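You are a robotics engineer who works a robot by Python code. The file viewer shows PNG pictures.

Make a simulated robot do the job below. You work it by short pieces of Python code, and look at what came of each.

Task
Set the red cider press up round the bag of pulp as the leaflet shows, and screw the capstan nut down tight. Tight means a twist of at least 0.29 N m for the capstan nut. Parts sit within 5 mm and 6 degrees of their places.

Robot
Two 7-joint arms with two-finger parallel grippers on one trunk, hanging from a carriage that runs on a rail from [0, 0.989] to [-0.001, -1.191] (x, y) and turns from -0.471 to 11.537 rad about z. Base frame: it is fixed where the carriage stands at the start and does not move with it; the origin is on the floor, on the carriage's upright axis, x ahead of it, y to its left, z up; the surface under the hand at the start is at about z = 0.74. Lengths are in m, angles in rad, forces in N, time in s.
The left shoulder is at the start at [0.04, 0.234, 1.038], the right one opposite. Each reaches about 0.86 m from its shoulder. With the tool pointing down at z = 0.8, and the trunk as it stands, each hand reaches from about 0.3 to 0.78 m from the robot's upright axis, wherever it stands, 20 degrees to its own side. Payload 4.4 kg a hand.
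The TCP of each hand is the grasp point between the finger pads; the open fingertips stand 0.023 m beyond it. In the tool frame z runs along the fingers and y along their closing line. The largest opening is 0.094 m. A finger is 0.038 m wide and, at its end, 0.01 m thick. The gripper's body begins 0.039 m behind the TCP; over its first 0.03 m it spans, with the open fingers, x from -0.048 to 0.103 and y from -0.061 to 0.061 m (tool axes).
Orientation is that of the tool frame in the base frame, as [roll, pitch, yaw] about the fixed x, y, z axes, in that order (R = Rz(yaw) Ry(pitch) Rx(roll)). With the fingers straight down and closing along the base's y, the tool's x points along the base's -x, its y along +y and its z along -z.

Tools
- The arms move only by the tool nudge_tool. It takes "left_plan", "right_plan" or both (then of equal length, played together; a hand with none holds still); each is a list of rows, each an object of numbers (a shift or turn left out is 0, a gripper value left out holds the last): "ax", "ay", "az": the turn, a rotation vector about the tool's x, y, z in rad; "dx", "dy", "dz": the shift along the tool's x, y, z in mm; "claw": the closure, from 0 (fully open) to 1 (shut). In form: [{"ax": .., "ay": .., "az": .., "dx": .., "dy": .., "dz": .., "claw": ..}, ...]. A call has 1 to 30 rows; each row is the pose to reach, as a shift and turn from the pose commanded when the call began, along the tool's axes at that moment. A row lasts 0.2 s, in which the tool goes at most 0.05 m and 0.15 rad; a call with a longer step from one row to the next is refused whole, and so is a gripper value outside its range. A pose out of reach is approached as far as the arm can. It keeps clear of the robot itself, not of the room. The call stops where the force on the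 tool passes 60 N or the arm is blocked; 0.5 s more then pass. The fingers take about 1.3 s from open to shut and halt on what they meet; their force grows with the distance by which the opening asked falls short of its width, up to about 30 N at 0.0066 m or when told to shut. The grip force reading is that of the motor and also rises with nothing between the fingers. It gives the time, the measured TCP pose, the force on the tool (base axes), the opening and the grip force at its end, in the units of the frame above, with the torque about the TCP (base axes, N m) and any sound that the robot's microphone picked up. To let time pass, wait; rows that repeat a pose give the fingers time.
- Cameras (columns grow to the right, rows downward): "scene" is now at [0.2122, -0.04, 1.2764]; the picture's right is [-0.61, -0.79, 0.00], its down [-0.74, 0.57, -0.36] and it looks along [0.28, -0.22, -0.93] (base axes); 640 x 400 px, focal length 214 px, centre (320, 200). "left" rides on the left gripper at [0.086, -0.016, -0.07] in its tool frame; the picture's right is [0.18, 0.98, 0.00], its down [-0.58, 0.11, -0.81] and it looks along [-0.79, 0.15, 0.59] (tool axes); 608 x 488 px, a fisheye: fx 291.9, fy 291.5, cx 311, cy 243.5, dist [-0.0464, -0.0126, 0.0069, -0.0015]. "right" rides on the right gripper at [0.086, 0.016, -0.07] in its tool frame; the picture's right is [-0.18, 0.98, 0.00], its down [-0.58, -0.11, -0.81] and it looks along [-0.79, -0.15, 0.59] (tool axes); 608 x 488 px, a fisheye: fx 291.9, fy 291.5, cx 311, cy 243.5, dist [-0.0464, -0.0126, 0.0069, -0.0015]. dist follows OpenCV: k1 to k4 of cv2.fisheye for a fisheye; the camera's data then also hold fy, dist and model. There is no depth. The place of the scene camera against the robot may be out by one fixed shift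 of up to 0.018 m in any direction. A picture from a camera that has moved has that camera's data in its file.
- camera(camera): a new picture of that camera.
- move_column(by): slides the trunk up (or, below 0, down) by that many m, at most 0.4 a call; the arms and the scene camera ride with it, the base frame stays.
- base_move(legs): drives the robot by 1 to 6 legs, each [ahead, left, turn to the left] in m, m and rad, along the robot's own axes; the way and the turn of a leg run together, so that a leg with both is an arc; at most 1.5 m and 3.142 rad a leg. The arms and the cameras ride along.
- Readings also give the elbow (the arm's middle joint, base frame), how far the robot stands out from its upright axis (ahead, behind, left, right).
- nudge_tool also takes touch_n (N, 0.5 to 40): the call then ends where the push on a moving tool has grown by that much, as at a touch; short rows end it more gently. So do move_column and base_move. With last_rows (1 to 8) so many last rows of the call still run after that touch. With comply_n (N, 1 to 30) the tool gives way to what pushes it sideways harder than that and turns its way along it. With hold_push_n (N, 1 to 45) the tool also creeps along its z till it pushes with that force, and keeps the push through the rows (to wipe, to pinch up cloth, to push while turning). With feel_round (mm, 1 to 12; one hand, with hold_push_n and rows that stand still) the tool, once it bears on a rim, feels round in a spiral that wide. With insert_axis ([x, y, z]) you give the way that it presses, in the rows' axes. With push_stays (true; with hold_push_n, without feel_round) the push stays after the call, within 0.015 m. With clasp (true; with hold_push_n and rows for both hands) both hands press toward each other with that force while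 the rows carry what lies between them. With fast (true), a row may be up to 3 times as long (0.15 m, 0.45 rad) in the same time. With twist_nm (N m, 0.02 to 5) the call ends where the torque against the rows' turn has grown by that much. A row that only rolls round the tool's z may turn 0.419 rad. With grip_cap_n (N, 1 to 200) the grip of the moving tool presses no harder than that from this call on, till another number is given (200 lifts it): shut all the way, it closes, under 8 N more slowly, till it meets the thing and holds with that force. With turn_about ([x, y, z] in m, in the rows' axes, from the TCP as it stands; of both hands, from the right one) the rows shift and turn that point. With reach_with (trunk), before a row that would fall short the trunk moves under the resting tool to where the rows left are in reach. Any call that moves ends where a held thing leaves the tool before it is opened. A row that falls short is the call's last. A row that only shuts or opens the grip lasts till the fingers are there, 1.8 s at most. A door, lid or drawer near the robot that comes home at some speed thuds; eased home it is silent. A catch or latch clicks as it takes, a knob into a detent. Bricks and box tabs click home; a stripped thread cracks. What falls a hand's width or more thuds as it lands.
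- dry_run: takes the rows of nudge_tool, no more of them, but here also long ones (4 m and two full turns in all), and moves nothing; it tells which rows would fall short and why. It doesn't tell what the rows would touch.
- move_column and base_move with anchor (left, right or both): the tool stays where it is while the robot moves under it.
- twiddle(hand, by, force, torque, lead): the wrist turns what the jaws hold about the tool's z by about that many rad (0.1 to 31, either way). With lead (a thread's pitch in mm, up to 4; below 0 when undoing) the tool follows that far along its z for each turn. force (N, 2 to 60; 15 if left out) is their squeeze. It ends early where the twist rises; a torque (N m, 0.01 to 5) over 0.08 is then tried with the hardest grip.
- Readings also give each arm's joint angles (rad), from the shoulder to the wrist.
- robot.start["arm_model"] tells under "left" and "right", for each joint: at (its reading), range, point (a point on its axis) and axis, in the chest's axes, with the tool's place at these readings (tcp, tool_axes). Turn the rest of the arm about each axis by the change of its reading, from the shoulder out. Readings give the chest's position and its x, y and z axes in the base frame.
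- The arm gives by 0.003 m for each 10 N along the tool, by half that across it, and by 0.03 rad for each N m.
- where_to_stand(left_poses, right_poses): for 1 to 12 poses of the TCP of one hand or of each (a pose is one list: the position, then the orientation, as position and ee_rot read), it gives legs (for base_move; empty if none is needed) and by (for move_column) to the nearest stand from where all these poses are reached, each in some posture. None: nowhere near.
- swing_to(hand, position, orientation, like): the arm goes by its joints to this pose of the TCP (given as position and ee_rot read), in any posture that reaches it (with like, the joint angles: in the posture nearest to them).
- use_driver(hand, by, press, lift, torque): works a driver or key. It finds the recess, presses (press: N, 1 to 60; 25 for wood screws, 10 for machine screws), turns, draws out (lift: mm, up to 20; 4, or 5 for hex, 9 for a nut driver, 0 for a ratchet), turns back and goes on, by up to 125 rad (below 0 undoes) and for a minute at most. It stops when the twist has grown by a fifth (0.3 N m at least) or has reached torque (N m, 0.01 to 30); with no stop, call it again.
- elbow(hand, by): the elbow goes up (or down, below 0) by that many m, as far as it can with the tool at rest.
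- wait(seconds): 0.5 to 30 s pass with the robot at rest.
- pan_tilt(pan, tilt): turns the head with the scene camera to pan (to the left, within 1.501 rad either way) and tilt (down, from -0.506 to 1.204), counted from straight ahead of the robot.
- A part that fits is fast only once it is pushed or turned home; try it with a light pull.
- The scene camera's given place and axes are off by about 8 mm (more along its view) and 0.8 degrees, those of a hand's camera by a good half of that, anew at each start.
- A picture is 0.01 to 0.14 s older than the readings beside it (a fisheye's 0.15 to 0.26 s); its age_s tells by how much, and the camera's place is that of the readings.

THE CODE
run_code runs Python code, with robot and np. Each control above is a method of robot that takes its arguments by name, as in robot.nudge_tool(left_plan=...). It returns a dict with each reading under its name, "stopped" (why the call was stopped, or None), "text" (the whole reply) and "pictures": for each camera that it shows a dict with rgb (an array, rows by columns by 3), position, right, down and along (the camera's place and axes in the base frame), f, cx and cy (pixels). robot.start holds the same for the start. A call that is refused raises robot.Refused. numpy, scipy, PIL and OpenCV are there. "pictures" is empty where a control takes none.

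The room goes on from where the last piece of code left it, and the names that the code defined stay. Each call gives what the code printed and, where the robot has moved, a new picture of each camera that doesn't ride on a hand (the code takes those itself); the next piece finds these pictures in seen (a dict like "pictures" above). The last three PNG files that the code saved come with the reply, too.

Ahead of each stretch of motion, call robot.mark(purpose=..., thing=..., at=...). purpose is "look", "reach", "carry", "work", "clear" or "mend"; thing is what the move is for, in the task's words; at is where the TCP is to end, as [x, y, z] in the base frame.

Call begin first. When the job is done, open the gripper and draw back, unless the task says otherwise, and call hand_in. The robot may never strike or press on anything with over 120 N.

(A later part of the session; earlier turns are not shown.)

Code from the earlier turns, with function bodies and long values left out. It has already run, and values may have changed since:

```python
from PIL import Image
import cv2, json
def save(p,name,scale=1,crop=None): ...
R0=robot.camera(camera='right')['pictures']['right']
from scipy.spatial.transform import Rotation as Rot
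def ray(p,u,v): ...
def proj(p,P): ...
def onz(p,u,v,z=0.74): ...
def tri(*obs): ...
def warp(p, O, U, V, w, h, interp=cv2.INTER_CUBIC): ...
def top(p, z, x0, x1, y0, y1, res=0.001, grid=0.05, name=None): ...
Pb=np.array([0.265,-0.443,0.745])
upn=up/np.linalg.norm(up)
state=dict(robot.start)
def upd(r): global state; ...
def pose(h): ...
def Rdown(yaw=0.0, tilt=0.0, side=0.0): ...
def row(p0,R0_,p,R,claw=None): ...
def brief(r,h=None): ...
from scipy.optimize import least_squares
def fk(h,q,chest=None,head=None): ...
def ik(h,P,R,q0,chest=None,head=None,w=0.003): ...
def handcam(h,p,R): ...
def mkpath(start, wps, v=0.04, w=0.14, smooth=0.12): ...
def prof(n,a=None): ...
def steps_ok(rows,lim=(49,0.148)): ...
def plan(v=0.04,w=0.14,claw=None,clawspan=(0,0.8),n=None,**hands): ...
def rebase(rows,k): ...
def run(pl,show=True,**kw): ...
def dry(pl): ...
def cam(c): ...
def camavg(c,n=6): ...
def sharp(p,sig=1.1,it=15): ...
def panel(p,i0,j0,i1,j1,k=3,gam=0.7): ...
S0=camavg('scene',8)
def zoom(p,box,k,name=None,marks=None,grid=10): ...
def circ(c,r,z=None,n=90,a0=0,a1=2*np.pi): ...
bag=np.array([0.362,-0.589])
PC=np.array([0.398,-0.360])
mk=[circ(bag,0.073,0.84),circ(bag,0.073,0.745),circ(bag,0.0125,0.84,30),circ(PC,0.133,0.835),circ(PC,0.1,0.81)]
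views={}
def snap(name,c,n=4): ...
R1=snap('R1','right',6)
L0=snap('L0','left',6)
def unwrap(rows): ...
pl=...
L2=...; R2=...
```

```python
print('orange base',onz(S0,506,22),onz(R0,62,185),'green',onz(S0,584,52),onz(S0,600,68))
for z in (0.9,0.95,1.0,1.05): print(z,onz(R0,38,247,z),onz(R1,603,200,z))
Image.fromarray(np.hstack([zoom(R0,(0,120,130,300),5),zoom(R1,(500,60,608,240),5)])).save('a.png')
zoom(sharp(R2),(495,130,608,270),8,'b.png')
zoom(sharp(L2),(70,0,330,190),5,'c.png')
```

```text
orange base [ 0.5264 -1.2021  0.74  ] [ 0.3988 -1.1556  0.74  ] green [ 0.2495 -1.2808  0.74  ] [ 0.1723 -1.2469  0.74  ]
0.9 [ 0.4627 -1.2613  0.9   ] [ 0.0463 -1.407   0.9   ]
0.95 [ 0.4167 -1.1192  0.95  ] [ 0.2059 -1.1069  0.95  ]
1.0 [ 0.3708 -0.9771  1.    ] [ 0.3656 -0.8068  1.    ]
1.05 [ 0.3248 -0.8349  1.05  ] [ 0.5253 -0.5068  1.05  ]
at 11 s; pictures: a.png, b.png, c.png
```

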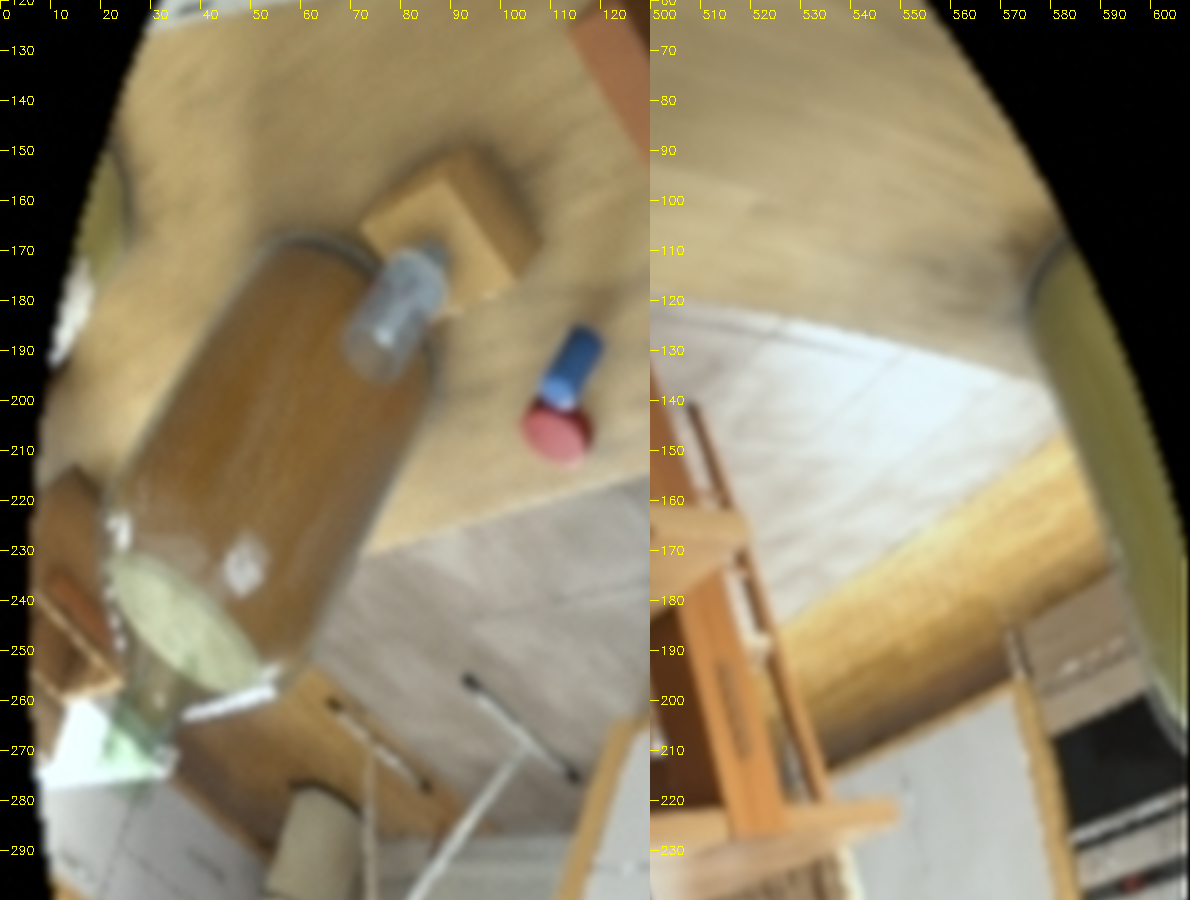

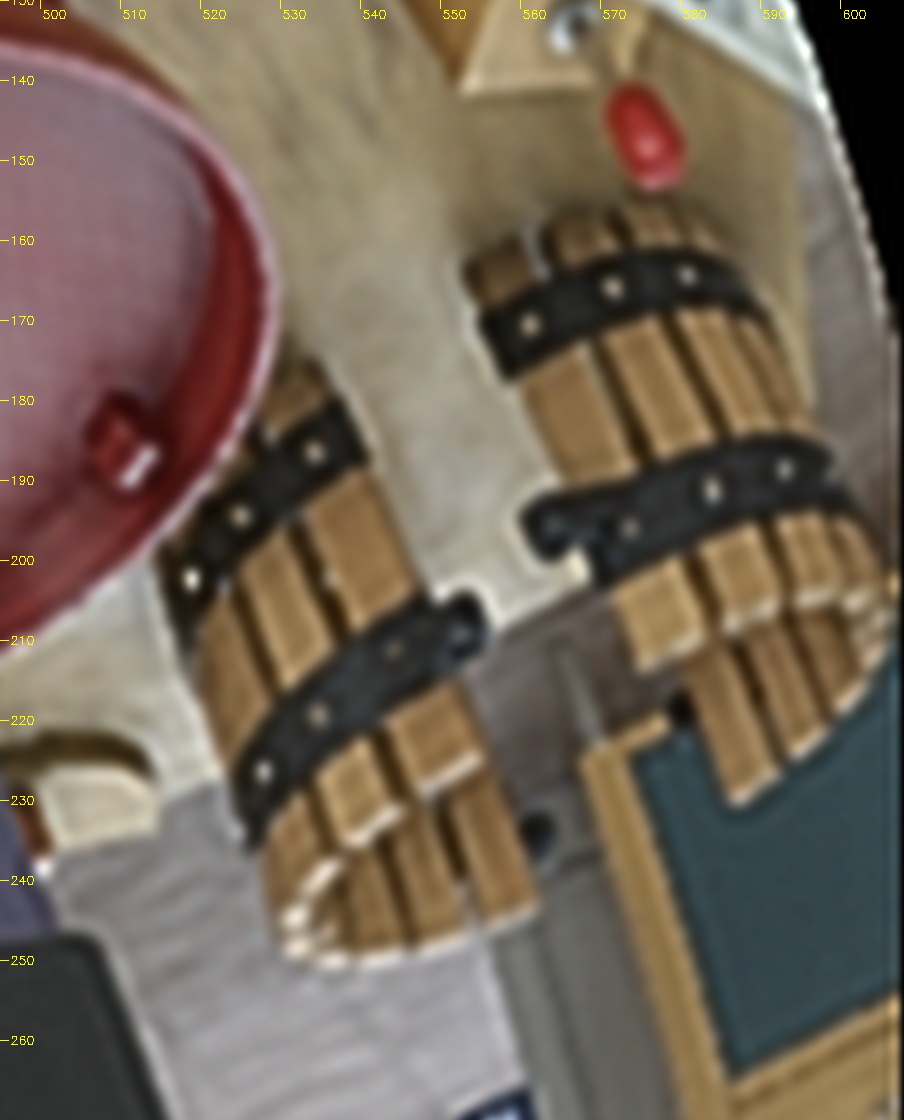

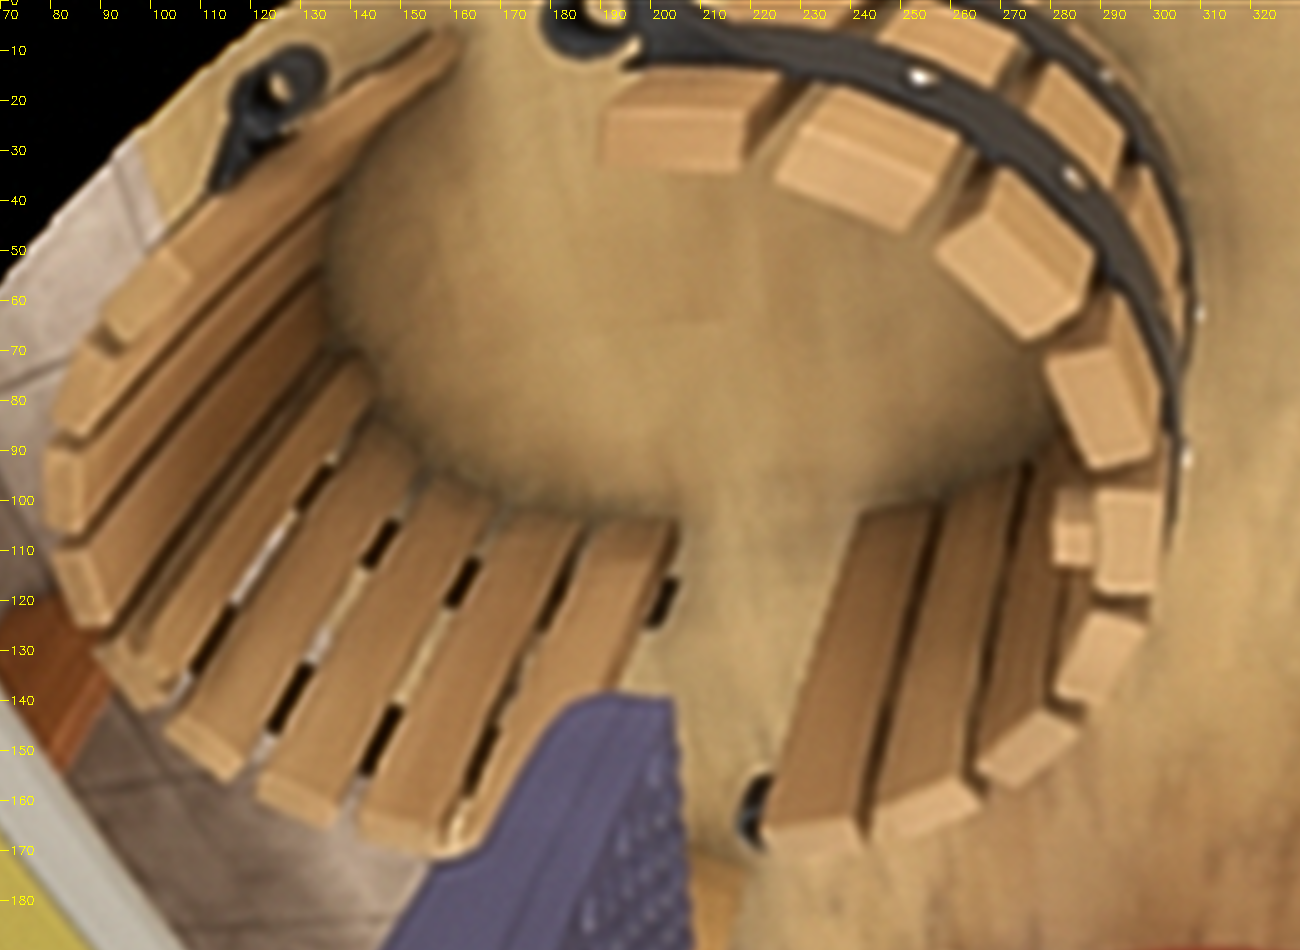

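```python
robot.mark(purpose='reach',thing='bag of pulp',at=[0.35,-0.70,1.02])
r=upd(robot.move_column(by=0.19,anchor='right'));brief(r);print(r['chest position'])
S1=snap('S1','scene');L3=snap('L3','left')
if not r['stopped']:
    r=upd(robot.base_move(legs=[[0,-0.47,0]],anchor='right'));brief(r);print(r['chest position'],r['robot x, y, heading'])
    S2=snap('S2','scene');L4=snap('L4','left');R3=snap('R3','right')
    save(S1,'a.png',2);save(L4,'l.png',2)
```

```text
t 14.7 stopped: None
  left [0.3795, 0.0499, 1.2204] [3.14, 0.196, 1.443] F [-0.1, -0.9, 0.4] T [0.02, 0.01, -0.04] gap 0.0942 gf 0.2 
     q [1.653, 0.503, -1.187, 2.098, 1.866, -1.698, -0.038] elb [0.3821, 0.3859, 1.2688]
  right [0.3506, -0.6987, 1.0204] [3.14, 0.2, -2.341] F [0.5, -0.1, 0.0] T [0.01, -0.01, 0.01] gap 0.0941 gf 0.1 
     q [0.543, 1.74, -0.887, 1.438, 1.96, -1.175, -1.145] elb [0.0341, -0.6068, 1.2706]
[0.0003, 0.0004, 1.2283]
t 24.4 stopped: None
  left [0.3801, -0.4156, 1.221] [3.14, 0.198, 1.441] F [0.2, -0.4, -1.0] T [-0.01, -0.01, 0.02] gap 0.0942 gf 0.1 
     q [1.655, 0.503, -1.187, 2.098, 1.866, -1.698, -0.038] elb [0.383, -0.0786, 1.2685]
  right [0.3493, -0.6941, 1.0214] [3.14, 0.201, -2.342] F [0.5, 0.0, 0.7] T [-0.03, -0.02, 0.01] gap 0.0941 gf 0.1 
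     q [0.723, 0.995, -0.773, 2.471, 1.239, -1.738, 0.433] elb [0.2026, -1.0018, 1.0757]
[-0.0, -0.4635, 1.2282] [0.0006, -0.464, -0.002]
at 24 s; pictures: scene, a.png, l.png
```

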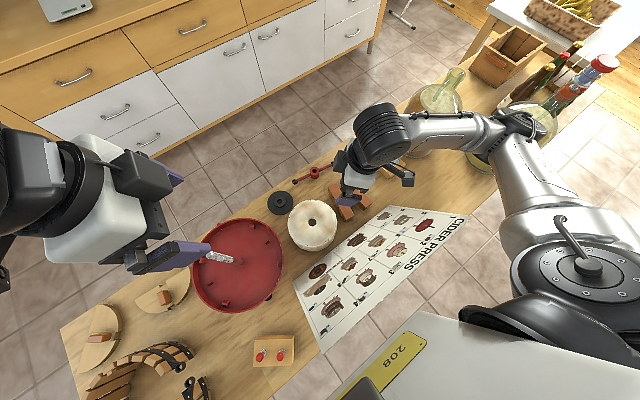

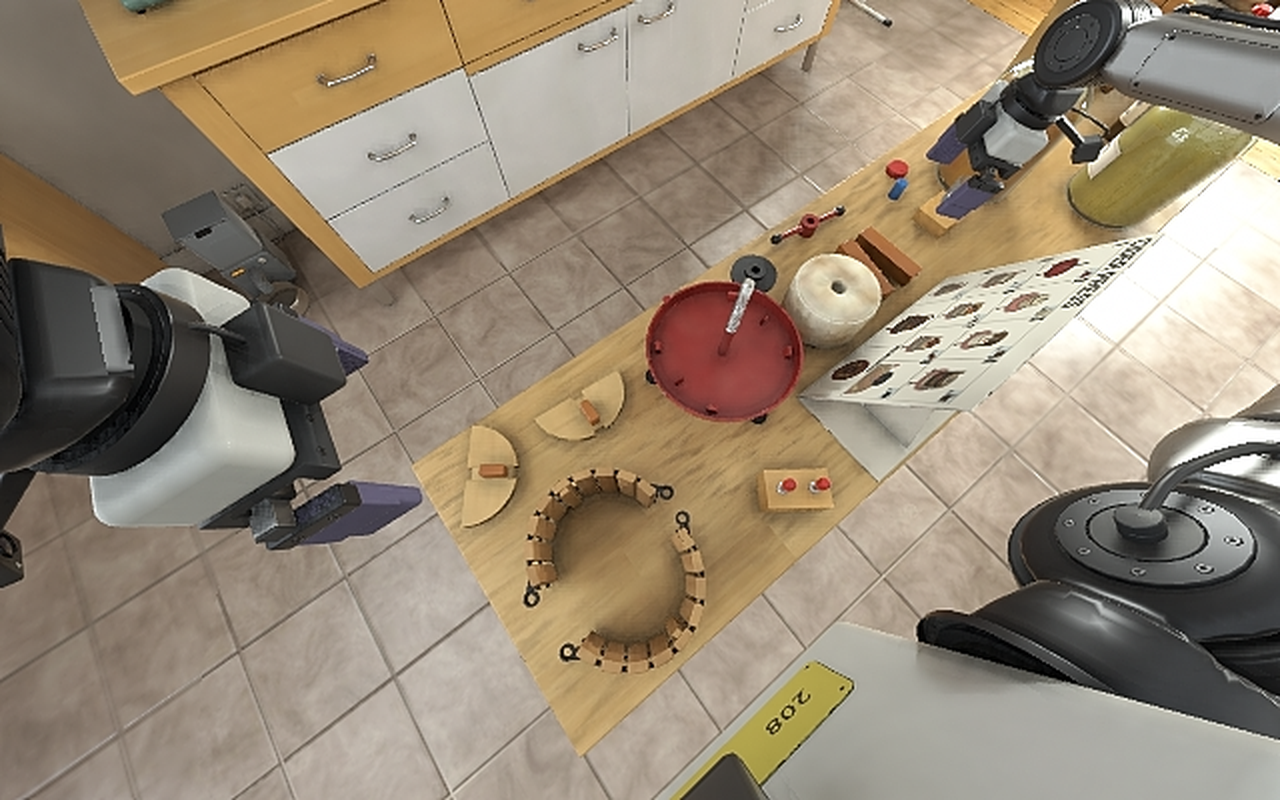

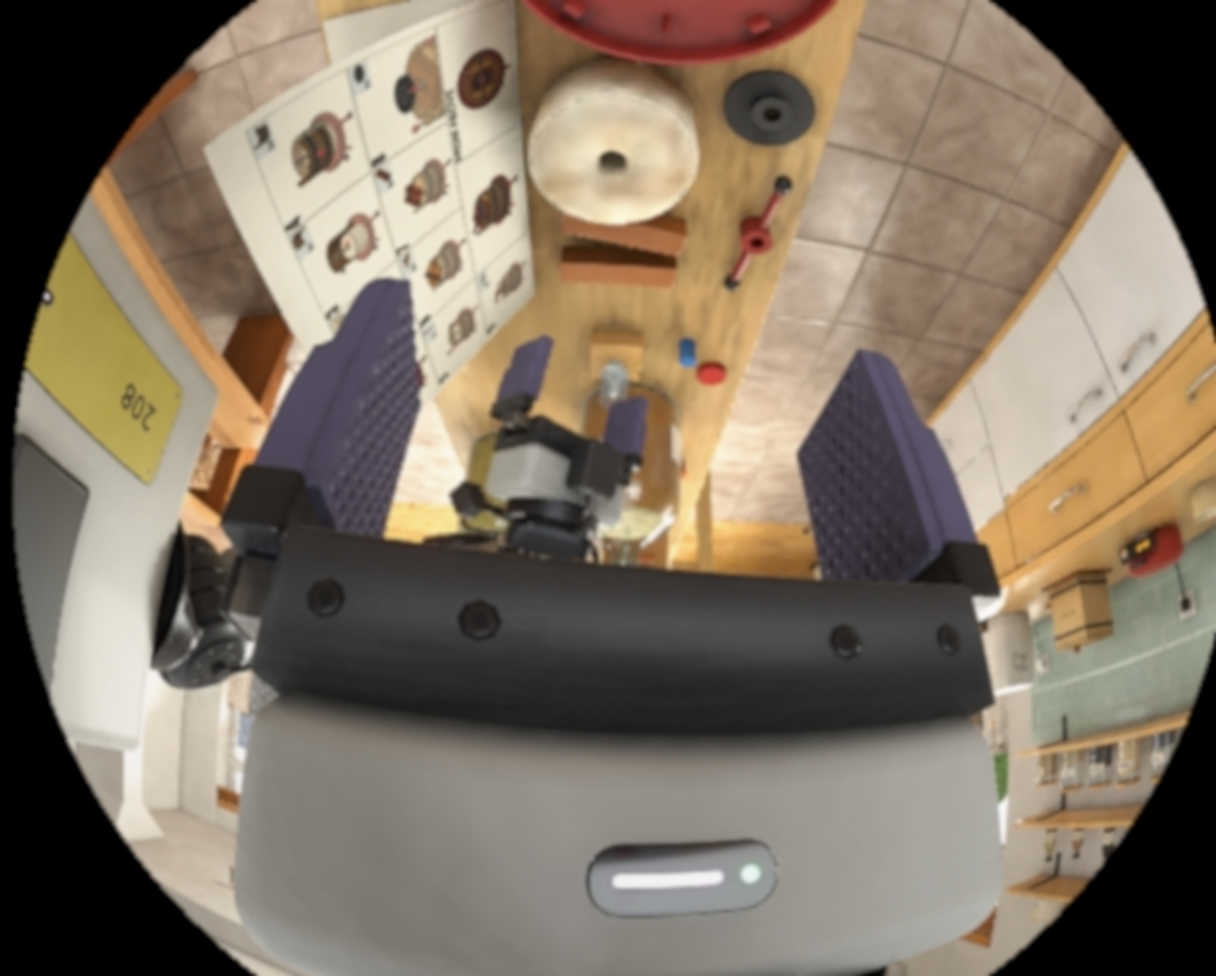

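```python
_plan=plan
def plan(**kw):
    pl=_plan(**kw)
    for k in pl: unwrap(pl[k])
    return pl
def Rc(p): return Rot.from_matrix(np.array([p['right'],p['down'],p['along']]).T)
for n,p in views.items():
    if p['cam']!='scene': print(n,p['R'].inv().apply(p['position']-p['tcp'])*1000,(p['R'].inv()*Rc(p)).as_rotvec())
    else: print(n,(p['position']-p['chest'])*1000,Rc(p).as_rotvec())
a=robot.camera(camera='right');b=robot.camera(camera='right');print(a['text']);print(a['pictures']['right']['position'],b['pictures']['right']['position'])
ims=[top(views[n],0.74,0.05,0.6,-1.05,0.2,0.0016,grid=0) for n in ('S0','S1','S2','L2','L3','L4','R2','R0')]
Image.fromarray(np.vstack([np.hstack(ims[i:i+2]) for i in range(0,8,2)])).save('a.png')
```

```text
S0 [212.3 -40.7 238.5] [-1.3012  2.6359 -0.489 ]
L0 [ 85.4903 -16.409  -70.3097] [-0.7781 -0.6455  1.2745]
R0 [ 87.3473  14.8547 -68.8912] [-0.6772 -0.8177  1.6122]
R1 [ 84.6136  16.5378 -67.5824] [-0.6783 -0.8173  1.61  ]
R2 [ 87.2842  16.6305 -69.8063] [-0.6757 -0.8177  1.6116]
L2 [ 85.9558 -15.7649 -67.064 ] [-0.777  -0.649   1.2769]
S1 [211.9 -40.4 237.9] [-1.3013  2.6359 -0.4889]
L3 [ 86.2974 -15.5091 -68.6448] [-0.7778 -0.6465  1.2756]
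S2 [211.8 -41.7 238.1] [-1.2983  2.6377 -0.4892]
L4 [ 86.0244 -16.9823 -67.9765] [-0.7757 -0.6453  1.2771]
R3 [ 87.8056  15.3898 -69.5057] [-0.6748 -0.8167  1.6132]
taken
[ 0.2687 -0.7551  1.072 ] [ 0.2687 -0.7551  1.072 ]
at 24 s; pictures: a.png
```

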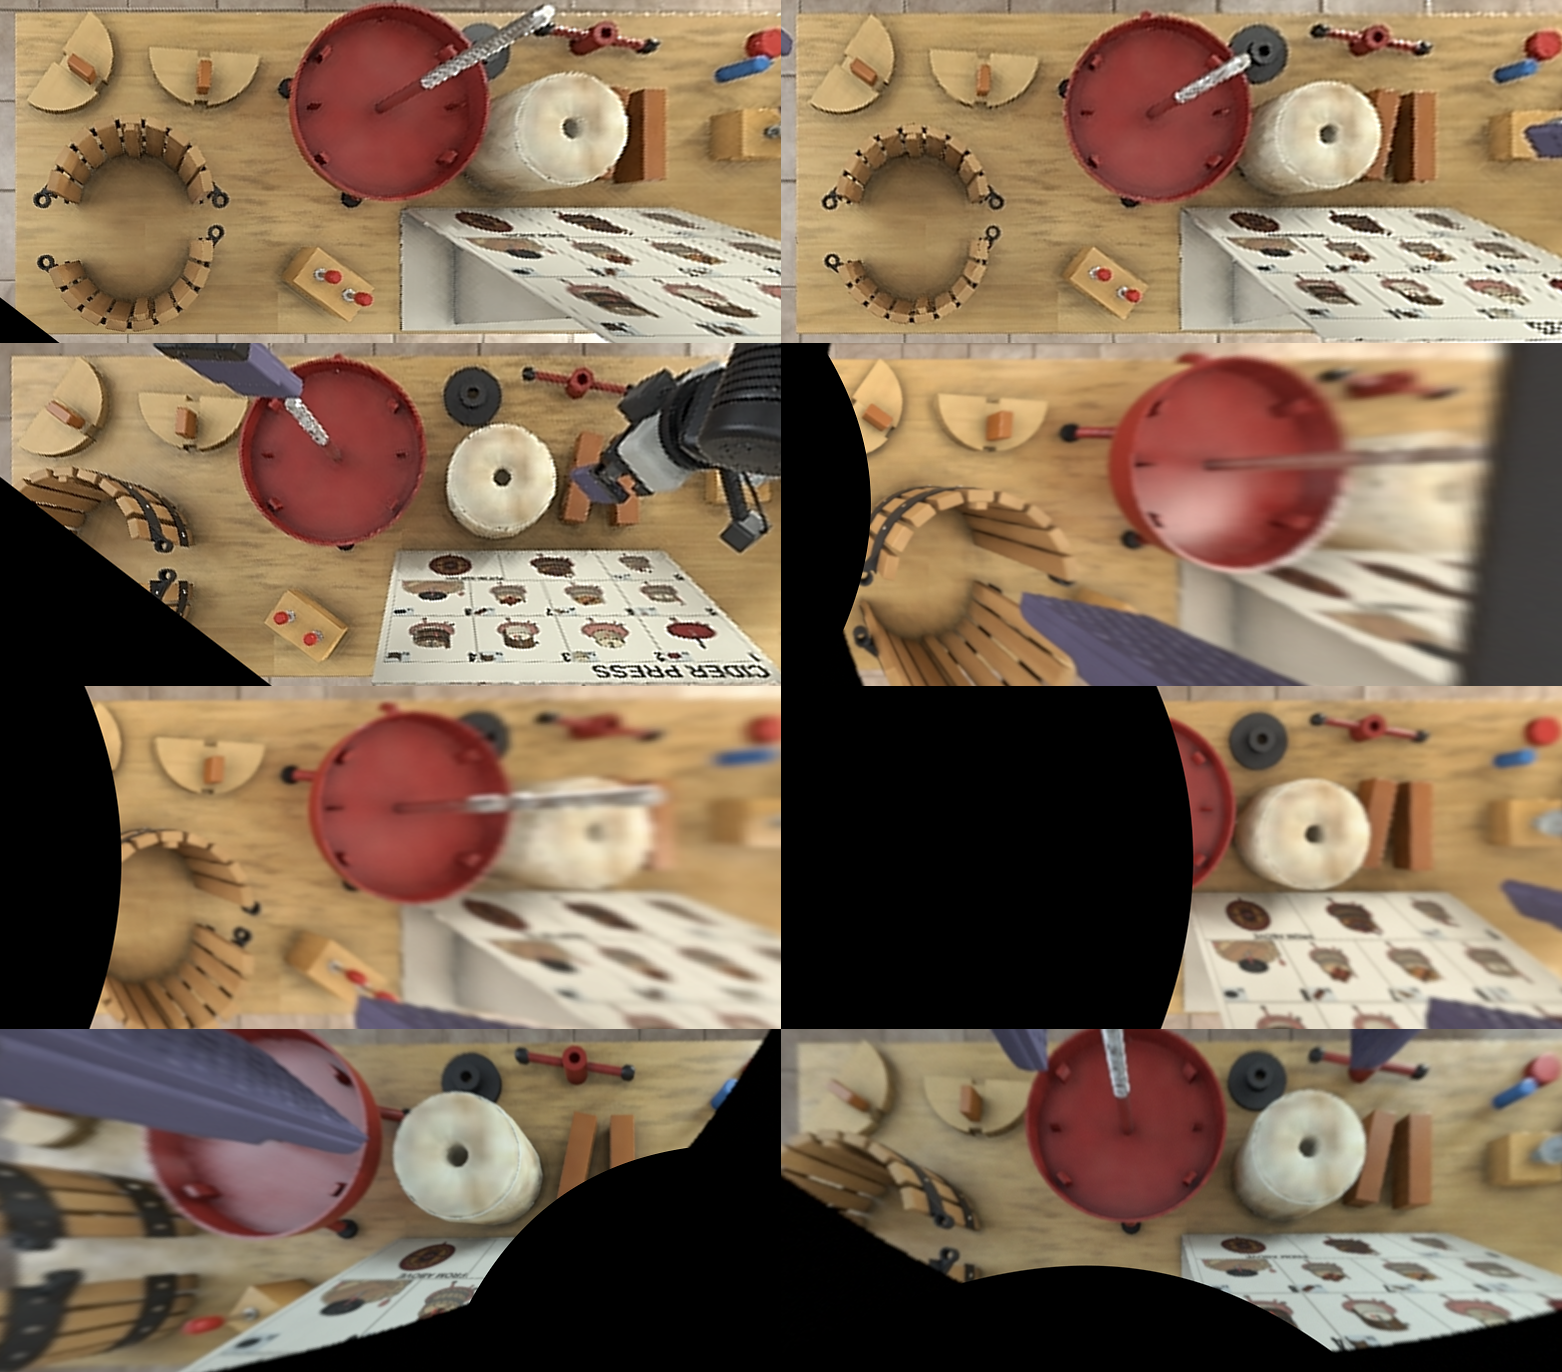

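```python
from scipy.sparse import lil_matrix
CAL={'scene':np.zeros(6),'left':np.zeros(6),'right':np.zeros(6)};VD={}
def corr(p,d,vd=None):
    q=dict(p);R=Rc(p);pos=np.array(p['position'])+R.apply(d[:3]);R=R*Rot.from_rotvec(d[3:])
    if vd is not None: pos=pos+vd[:3];R=Rot.from_rotvec(vd[3:])*R
    M=R.as_matrix();q['position']=pos;q['right'],q['down'],q['along']=M.T;return q
def V(n): p=views[n];return corr(p,CAL[p['cam']],VD.get(n))
def handmask(p):
    m=np.zeros(p['rgb'].shape[:2],np.uint8)
    if p['cam']=='scene': return m+1
    cv2.circle(m,(311,243),292,1,-1)
    m[255:]=0
    hsv=cv2.cvtColor(p['rgb'],cv2.COLOR_RGB2HSV)
    pur=((hsv[...,0]>105)&(hsv[...,0]<150)&(hsv[...,1]>45)).astype(np.uint8)
    pur=cv2.dilate(cv2.morphologyEx(pur,cv2.MORPH_OPEN,np.ones((5,5))),np.ones((9,9)))
    m[pur>0]=0;m[228:,:165]=0;m[240:,470:]=0
    return m
def patch(p,P,U,W,half,res):
    n=int(half/res);I,J=np.meshgrid(np.arange(-n,n+1),np.arange(-n,n+1))
    X=P+I[...,None]*U*res+J[...,None]*W*res
    uv=proj(p,X).astype(np.float32)
    if 'g' not in p['_c']: p['_c']['g']=np.log(cv2.cvtColor(p['rgb'],cv2.COLOR_RGB2GRAY).astype(np.float32)+20);p['_c']['m']=handmask(p)
    g=cv2.remap(p['_c']['g'],uv[...,0],uv[...,1],cv2.INTER_CUBIC,borderMode=cv2.BORDER_REPLICATE)
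    m=cv2.remap(p['_c']['m'],uv[...,0],uv[...,1],cv2.INTER_NEAREST)
    Jm=np.array([uv[n,n+1]-uv[n,n],uv[n+1,n]-uv[n,n]]);sv=np.linalg.svd(Jm)[1]
    return g,m,sv
def visible(p,P,obst):
    o=np.array(p['position']);s=np.linspace(0.02,1,60)[:,None];X=P+(o-P)*s
    for c,r,z0,z1 in obst:
        if np.any((np.hypot(X[:,0]-c[0],X[:,1]-c[1])<r)&(X[:,2]>z0)&(X[:,2]<z1)): return False
    return True
OB=[((0.398,-0.36),0.15,0.7,0.84),((0.362,-0.592),0.095,0.7,0.85),((0.24,-0.005),0.165,0.7,0.88),((0.15,-0.3),0.08,0.7,0.8)]
def track(P,U,W,half,search,res,names,thr=0.72,obst=OB):
    d={}
    for n in names:
        views[n].setdefault('_c',{});p=V(n)
        if (P-p['position'])@p['along']<0.02 or not visible(p,P,obst): continue
        g,m,sv=patch(p,P,U,W,half+search,res);k=int(round(search/res))
        if m[k:-k,k:-k].min()==0: continue
        sc=sv[1]/res*(1.5 if p['cam']=='scene' else 1)
        if sv[1]*2*half/res<9: continue
        g=cv2.GaussianBlur(g,(0,0),2.0)-cv2.GaussianBlur(g,(0,0),9)
        d[n]=(sc,g,p)
    if len(d)<2: return None
    best=None
    for ref in sorted(d,key=lambda n:-d[n][0])[:2]:
        T=d[ref][1][k:-k,k:-k];out={ref:proj(d[ref][2],P)}
        gx,gy=np.gradient(T);ev=np.linalg.eigvalsh([[np.mean(gx*gx),np.mean(gx*gy)],[np.mean(gx*gy),np.mean(gy*gy)]])
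        if ev[0]<0.15*ev[1]: continue
        for n in d:
            if n==ref: continue
            C=cv2.matchTemplate(d[n][1],T,cv2.TM_CCOEFF_NORMED);j,i=np.unravel_index(C.argmax(),C.shape)
            if C[j,i]<thr or i in(0,2*k) or j in(0,2*k): continue
            di=(C[j,i-1]-C[j,i+1])/(2*(C[j,i-1]-2*C[j,i]+C[j,i+1]));dj=(C[j-1,i]-C[j+1,i])/(2*(C[j-1,i]-2*C[j,i]+C[j+1,i]))
            out[n]=proj(d[n][2],P+(i+di-k)*res*U+(j+dj-k)*res*W)
        if len(out)>1 and (best is None or len(out)>len(best)): best=out
    return best
ZT=0.74
def collect(names,srch=0.022):
    pts=[];ex,ey=np.eye(3)[:2]
    for a in np.arange(0.035,0.28,0.04):
        for y in np.arange(-0.85,-0.46,0.045):
            P=Pb+upn*a;P[1]=y;o=track(P,ey,upn,0.028,srch,0.001,names)
            if o: pts.append([P,'leaf',o])
    for x in np.arange(0.10,0.56,0.03):
        for y in np.arange(-0.92,0.16,0.03):
            if x<0.30 and y<-0.41: continue
            if x>0.28 and y<-0.5 and x<0.48 and y>-0.83: continue
            if x>0.43 and (y>-0.22 or -0.85<y<-0.48): continue
            P=np.array([x,y,ZT]);o=track(P,ex,ey,0.028,srch,0.001,names,0.7)
            if o: pts.append([P,'table',o])
    for x in np.arange(0.8,1.5,0.1):
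        for y in np.arange(-1.4,0.6,0.1):
            P=np.array([x,y,0.]);o=track(P,ex,ey,0.14,0.06,0.004,names,0.8,[])
            if o: pts.append([P,'floor',o])
    return pts
def BA(pts,verbose=True,fix=None):
    names=sorted({n for p in pts for n in p[2]});cs=['scene','left','right'];nv=len(names);o1=18;o2=o1+6*nv;o3=o2+4
    idx={n:[(i,p[2][n]) for i,p in enumerate(pts) if n in p[2]] for n in names}
    I={n:np.array([a for a,b in idx[n]]) for n in names};UV={n:np.array([b for a,b in idx[n]]) for n in names}
    kind=np.array([p[1] for p in pts]);wt=np.array([p[3] if len(p)>3 else 1.0 for p in pts])
    sig={'scene':np.r_[[0.012]*3,[0.012]*3],'left':np.r_[[0.004]*3,[0.007]*3],'right':np.r_[[0.004]*3,[0.007]*3]}
    nl=np.cross([0,1,0],upn)
    def f(x):
        X=x[o3:].reshape(-1,3);r=[]
        for k,n in enumerate(names):
            c=cs.index(views[n]['cam']);p=corr(views[n],x[6*c:6*c+6],x[o1+6*k:o1+6*k+6])
            e=(proj(p,X[I[n]])-UV[n])/0.4*wt[I[n],None];m=np.linalg.norm(e,axis=1,keepdims=True)+1e-9
            r.append((e*np.sqrt(4*np.log1p(m*m/4))/m).ravel())
        pl=np.where(kind=='table',(X[:,2]-x[o2])/0.001,0)+np.where(kind=='floor',X[:,2]/0.004,0)+np.where(kind=='leaf',((X-Pb)@nl-x[o2+1]-x[o2+2]*((X-Pb)@upn)-x[o2+3]*(X[:,1]+0.66))/0.001,0)
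        r.append(pl)
        r.append(np.concatenate([x[6*c:6*c+6]/sig[cs[c]] for c in range(3)]))
        r.append((x[o1:o2].reshape(-1,6)/np.r_[[0.0008]*3,[0.0018]*3]).ravel())
        r.append([(x[o2]-0.74)/0.005])
        return np.concatenate(r)
    x0=np.r_[np.concatenate([CAL[c] for c in cs]),np.concatenate([VD.get(n,np.zeros(6)) for n in names]),ZT,0,0,0,np.ravel([p[0] for p in pts])]
    m=len(f(x0));Sp=lil_matrix((m,len(x0)),dtype=int);r0=0
    for k,n in enumerate(names):
        c=cs.index(views[n]['cam'])
        for i in I[n]:
            Sp[r0:r0+2,6*c:6*c+6]=1;Sp[r0:r0+2,o1+6*k:o1+6*k+6]=1;Sp[r0:r0+2,o3+3*i:o3+3*i+3]=1;r0+=2
    for i in range(len(pts)): Sp[r0,o2:o3]=1;Sp[r0,o3+3*i:o3+3*i+3]=1;r0+=1
    for i in range(o2+1): Sp[r0+i,i]=1
    from scipy.optimize._numdiff import approx_derivative,group_columns
    from scipy.sparse.linalg import spsolve
    from scipy.sparse import diags
    Sp=Sp.tocsr();g=group_columns(Sp);x=x0;lam=1e-4;r=f(x)
    for it in range(60):
        J=approx_derivative(f,x,method='2-point',abs_step=1e-7,sparsity=(Sp,g),f0=r).tocsc();H=(J.T@J).tocsc();gr=J.T@r
        while lam<1e6:
            dx=-spsolve(H+lam*diags(H.diagonal()+1),gr);r2=f(x+dx)
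            if r2@r2<r@r: break
            lam*=5
        else: break
        dn=r@r-r2@r2;x=x+dx;r=r2;lam=max(lam/5,1e-9)
        if dn<0.01: break
    for c in range(3): CAL[cs[c]]=x[6*c:6*c+6]
    for k,n in enumerate(names): VD[n]=x[o1+6*k:o1+6*k+6]
    X=x[o3:].reshape(-1,3)
    for p,Xi in zip(pts,X): p[0]=Xi
    cov=np.linalg.inv(H.toarray())
    if verbose:
        print('it',it,'plane',x[o2:o3],'sd zt',np.sqrt(cov[o2,o2]).round(4))
        for c in range(3): print(cs[c],CAL[cs[c]]*1000,'sd',(np.sqrt(np.diag(cov)[6*c:6*c+6])*1000).round(1))
        for n in names: print(n,len(I[n]),np.median(np.linalg.norm(proj(V(n),X[I[n]])-UV[n],axis=1)).round(2),(VD[n]*1000).round(1))
    return x[o2:o3]
import time;t=time.time()
pts=collect(list(views));print(len(pts),{k:sum(p[1]==k for p in pts) for k in('leaf','table','floor')},time.time()-t)
print(BA(pts));print(time.time()-t)
```

```text
182 {'leaf': 50, 'table': 53, 'floor': 79} 5.8633928298950195
it 15 plane [ 0.743   0.0011  0.0089 -0.0002] sd zt 0.0019
scene [ 3.5044 -0.6235 11.4051 -0.462   4.078  -1.111 ] sd [1.  1.2 2.1 1.5 1.5 1.6]
left [-2.6823  0.3958 -1.346   2.2011 -2.7026 -0.819 ] sd [0.7 1.9 1.2 1.3 1.5 1.4]
right [-1.1603 -1.4631 -0.7036  4.0396 -4.4187  1.4053] sd [0.8 2.  1.  2.  1.9 1.6]
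L0 42 0.09 [-0.1 -0.3 -0.6 -1.4  2.  -2.2]
L2 28 0.12 [ 0.1  1.  -0.4 -1.  -2.6  0.8]
L3 42 0.14 [ 0.1  0.   0.4 -0.9  1.1  0.4]
L4 67 0.12 [-0.  -1.   0.6 -0.1  1.   1. ]
R0 49 0.19 [-0.2  0.  -0.4 -0.8  0.9 -0.5]
R1 30 0.06 [ 0.1  0.1 -0.   0.6 -0.1  0.6]
R2 32 0.2 [ 0.3  0.6  1.4 -1.7  2.1 -4.9]
R3 32 0.2 [-0.2 -0.4 -1.   3.  -1.9  4.5]
S0 88 0.08 [ 0.  -0.2  0.1 -0.2  0.1  0.1]
S1 90 0.08 [-0.2 -0.6 -0.3  0.1 -0.3  0.1]
S2 93 0.1 [ 0.2  0.8  0.2  0.   0.3 -0.2]
[ 0.743   0.0011  0.0089 -0.0002]
6.986759424209595
at 24 s; pictures: none, as the robot has not moved
```

```python
ZT=0.743
def strip(P,names,half,marks=None,size=380,name='a.png',cols=4,shp=False):
    ims=[]
    for n in names:
        p=V(n)
        if shp and p['cam']!='scene': p=sharp(p)
        u,v=proj(p,P);h=half*p['f']/np.linalg.norm(np.array(P)-p['position'])
        h=max(h,4);k=size/(2*h);g=2 if h<9 else 5 if h<25 else 10 if h<60 else 20
        im=zoom(p,(u-h,v-h,u+h+1,v+h+1),k,None,marks,g)[:size,:size].copy();cv2.putText(im,n,(size-50,size-10),0,0.7,(255,255,255),2);ims.append(im)
    while len(ims)%cols: ims.append(np.zeros_like(ims[0]))
    Image.fromarray(np.vstack([np.hstack(ims[i:i+cols]) for i in range(0,len(ims),cols)])).save(name)
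from scipy.ndimage import map_coordinates
def edgefit(model,x0,names,srch=2.5,its=4,chan=None,minc=6,prior=None,sel=None,verbose=True):
    # model(x,p)->Nx3 points along a curve (ordered); fits to strongest colour edge along the normal
    x=np.array(x0,float)
    for it in range(its):
        obs=[]
        for n in names:
            p=V(n);X=model(x,p);uv=proj(p,X);t=np.gradient(uv,axis=0);t/=np.linalg.norm(t,axis=1,keepdims=True)+1e-9;nr=np.stack([-t[:,1],t[:,0]],1)
            sr=srch if it<2 else max(1.5,srch/2)
            s=np.arange(-sr-1,sr+1.01,0.25);Q=uv[:,None]+s[None,:,None]*nr[:,None]
            img=p['rgb'].astype(np.float32)
            if chan is not None: img=chan(img)[...,None]
            G=np.stack([map_coordinates(img[...,c],[Q[...,1],Q[...,0]],order=1) for c in range(img.shape[2])],-1)
            D=np.linalg.norm(G[:,8:]-G[:,:-8],axis=2);ss=s[4:-4];j=D.argmax(1);mx=D.max(1)
            W=np.clip(D-0.7*mx[:,None],0,None)*(np.abs(ss[None]-ss[j][:,None])<1.3);e=(W*ss).sum(1)/(W.sum(1)+1e-9)
            m=handmask(p);ui=np.clip(uv.round().astype(int),0,[m.shape[1]-1,m.shape[0]-1])
            ok=(j>0)&(j<len(ss)-1)&(mx>minc)&(m[ui[:,1],ui[:,0]]>0)&(uv[:,1]>3)
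            if sel: ok&=sel(X,p)
            obs.append((p,ok,uv+e[:,None]*nr,nr))
        def f(y):
            r=[(((proj(p,model(y,p))-E)*nr).sum(1))[ok] for p,ok,E,nr in obs]
            if prior is not None: r.append((y-x0)/np.array(prior))
            return np.concatenate(r)
        x=least_squares(f,x,loss='soft_l1',f_scale=0.4,x_scale=0.001).x
    if verbose: print(x,[(n,int(ok.sum()),round(float(np.median(np.abs((((proj(p,model(x,p))-E)*nr).sum(1))[ok]))),2) if ok.any() else None) for n,(p,ok,E,nr) in zip(names,obs)])
    return x
red=lambda im:im[...,0]-1.3*im[...,1]
print('hole',tri((V('S2'),311.5,222.5),(V('R0'),203.5,130.5),(V('R2'),381,97.5),(V('L4'),305.5,80),(V('S0'),449.7,99.7)))
print('top',tri((V('S0'),400.7,73.3),(V('R0'),381,202.5),(V('S1'),374,141.5)))
hole=edgefit(lambda x,p:circ(x,x[3],n=40),[0.361,-0.597,0.838,0.011],['S0','S1','S2','R0','R2','R3','L4'],3)
rim=edgefit(lambda x,p:circ(x,x[3],n=120),[0.398,-0.362,0.83,0.131],['S0','S1','S2','R0','L3','L4','L0'],3,chan=red,minc=20)
mk=[circ(hole,hole[3],n=30),circ(hole,0.072),circ(rim,rim[3]),circ(hole,0.072,ZT+0.005)]
strip(hole[:3]-[0,0,0.03],['S0','S2','R0','R2','L4','R1'],0.12,mk,520,cols=3)
strip(rim[:3],['S0','S2','R0','R2','L2','L3'],0.16,mk,520,'b.png',cols=3)
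```

```text
hole (array([ 0.3614, -0.5958,  0.8295]), [0.0018, 0.0008, 0.0017, 0.0015, 0.002])
top (array([ 0.3956, -0.3621,  0.999 ]), [0.0004, 0.0008, 0.0012])
[ 0.362  -0.5965  0.8295  0.0122] [('S0', 40, 0.27), ('S1', 40, 0.18), ('S2', 40, 0.18), ('R0', 33, 0.22), ('R2', 36, 0.42), ('R3', 36, 0.35), ('L4', 35, 0.43)]
[ 0.3965 -0.362   0.8268  0.1298] [('S0', 100, 0.24), ('S1', 111, 0.24), ('S2', 106, 0.15), ('R0', 109, 0.2), ('L3', 84, 0.35), ('L4', 40, 0.48), ('L0', 36, 0.37)]
at 24 s; pictures: a.png, b.png
```

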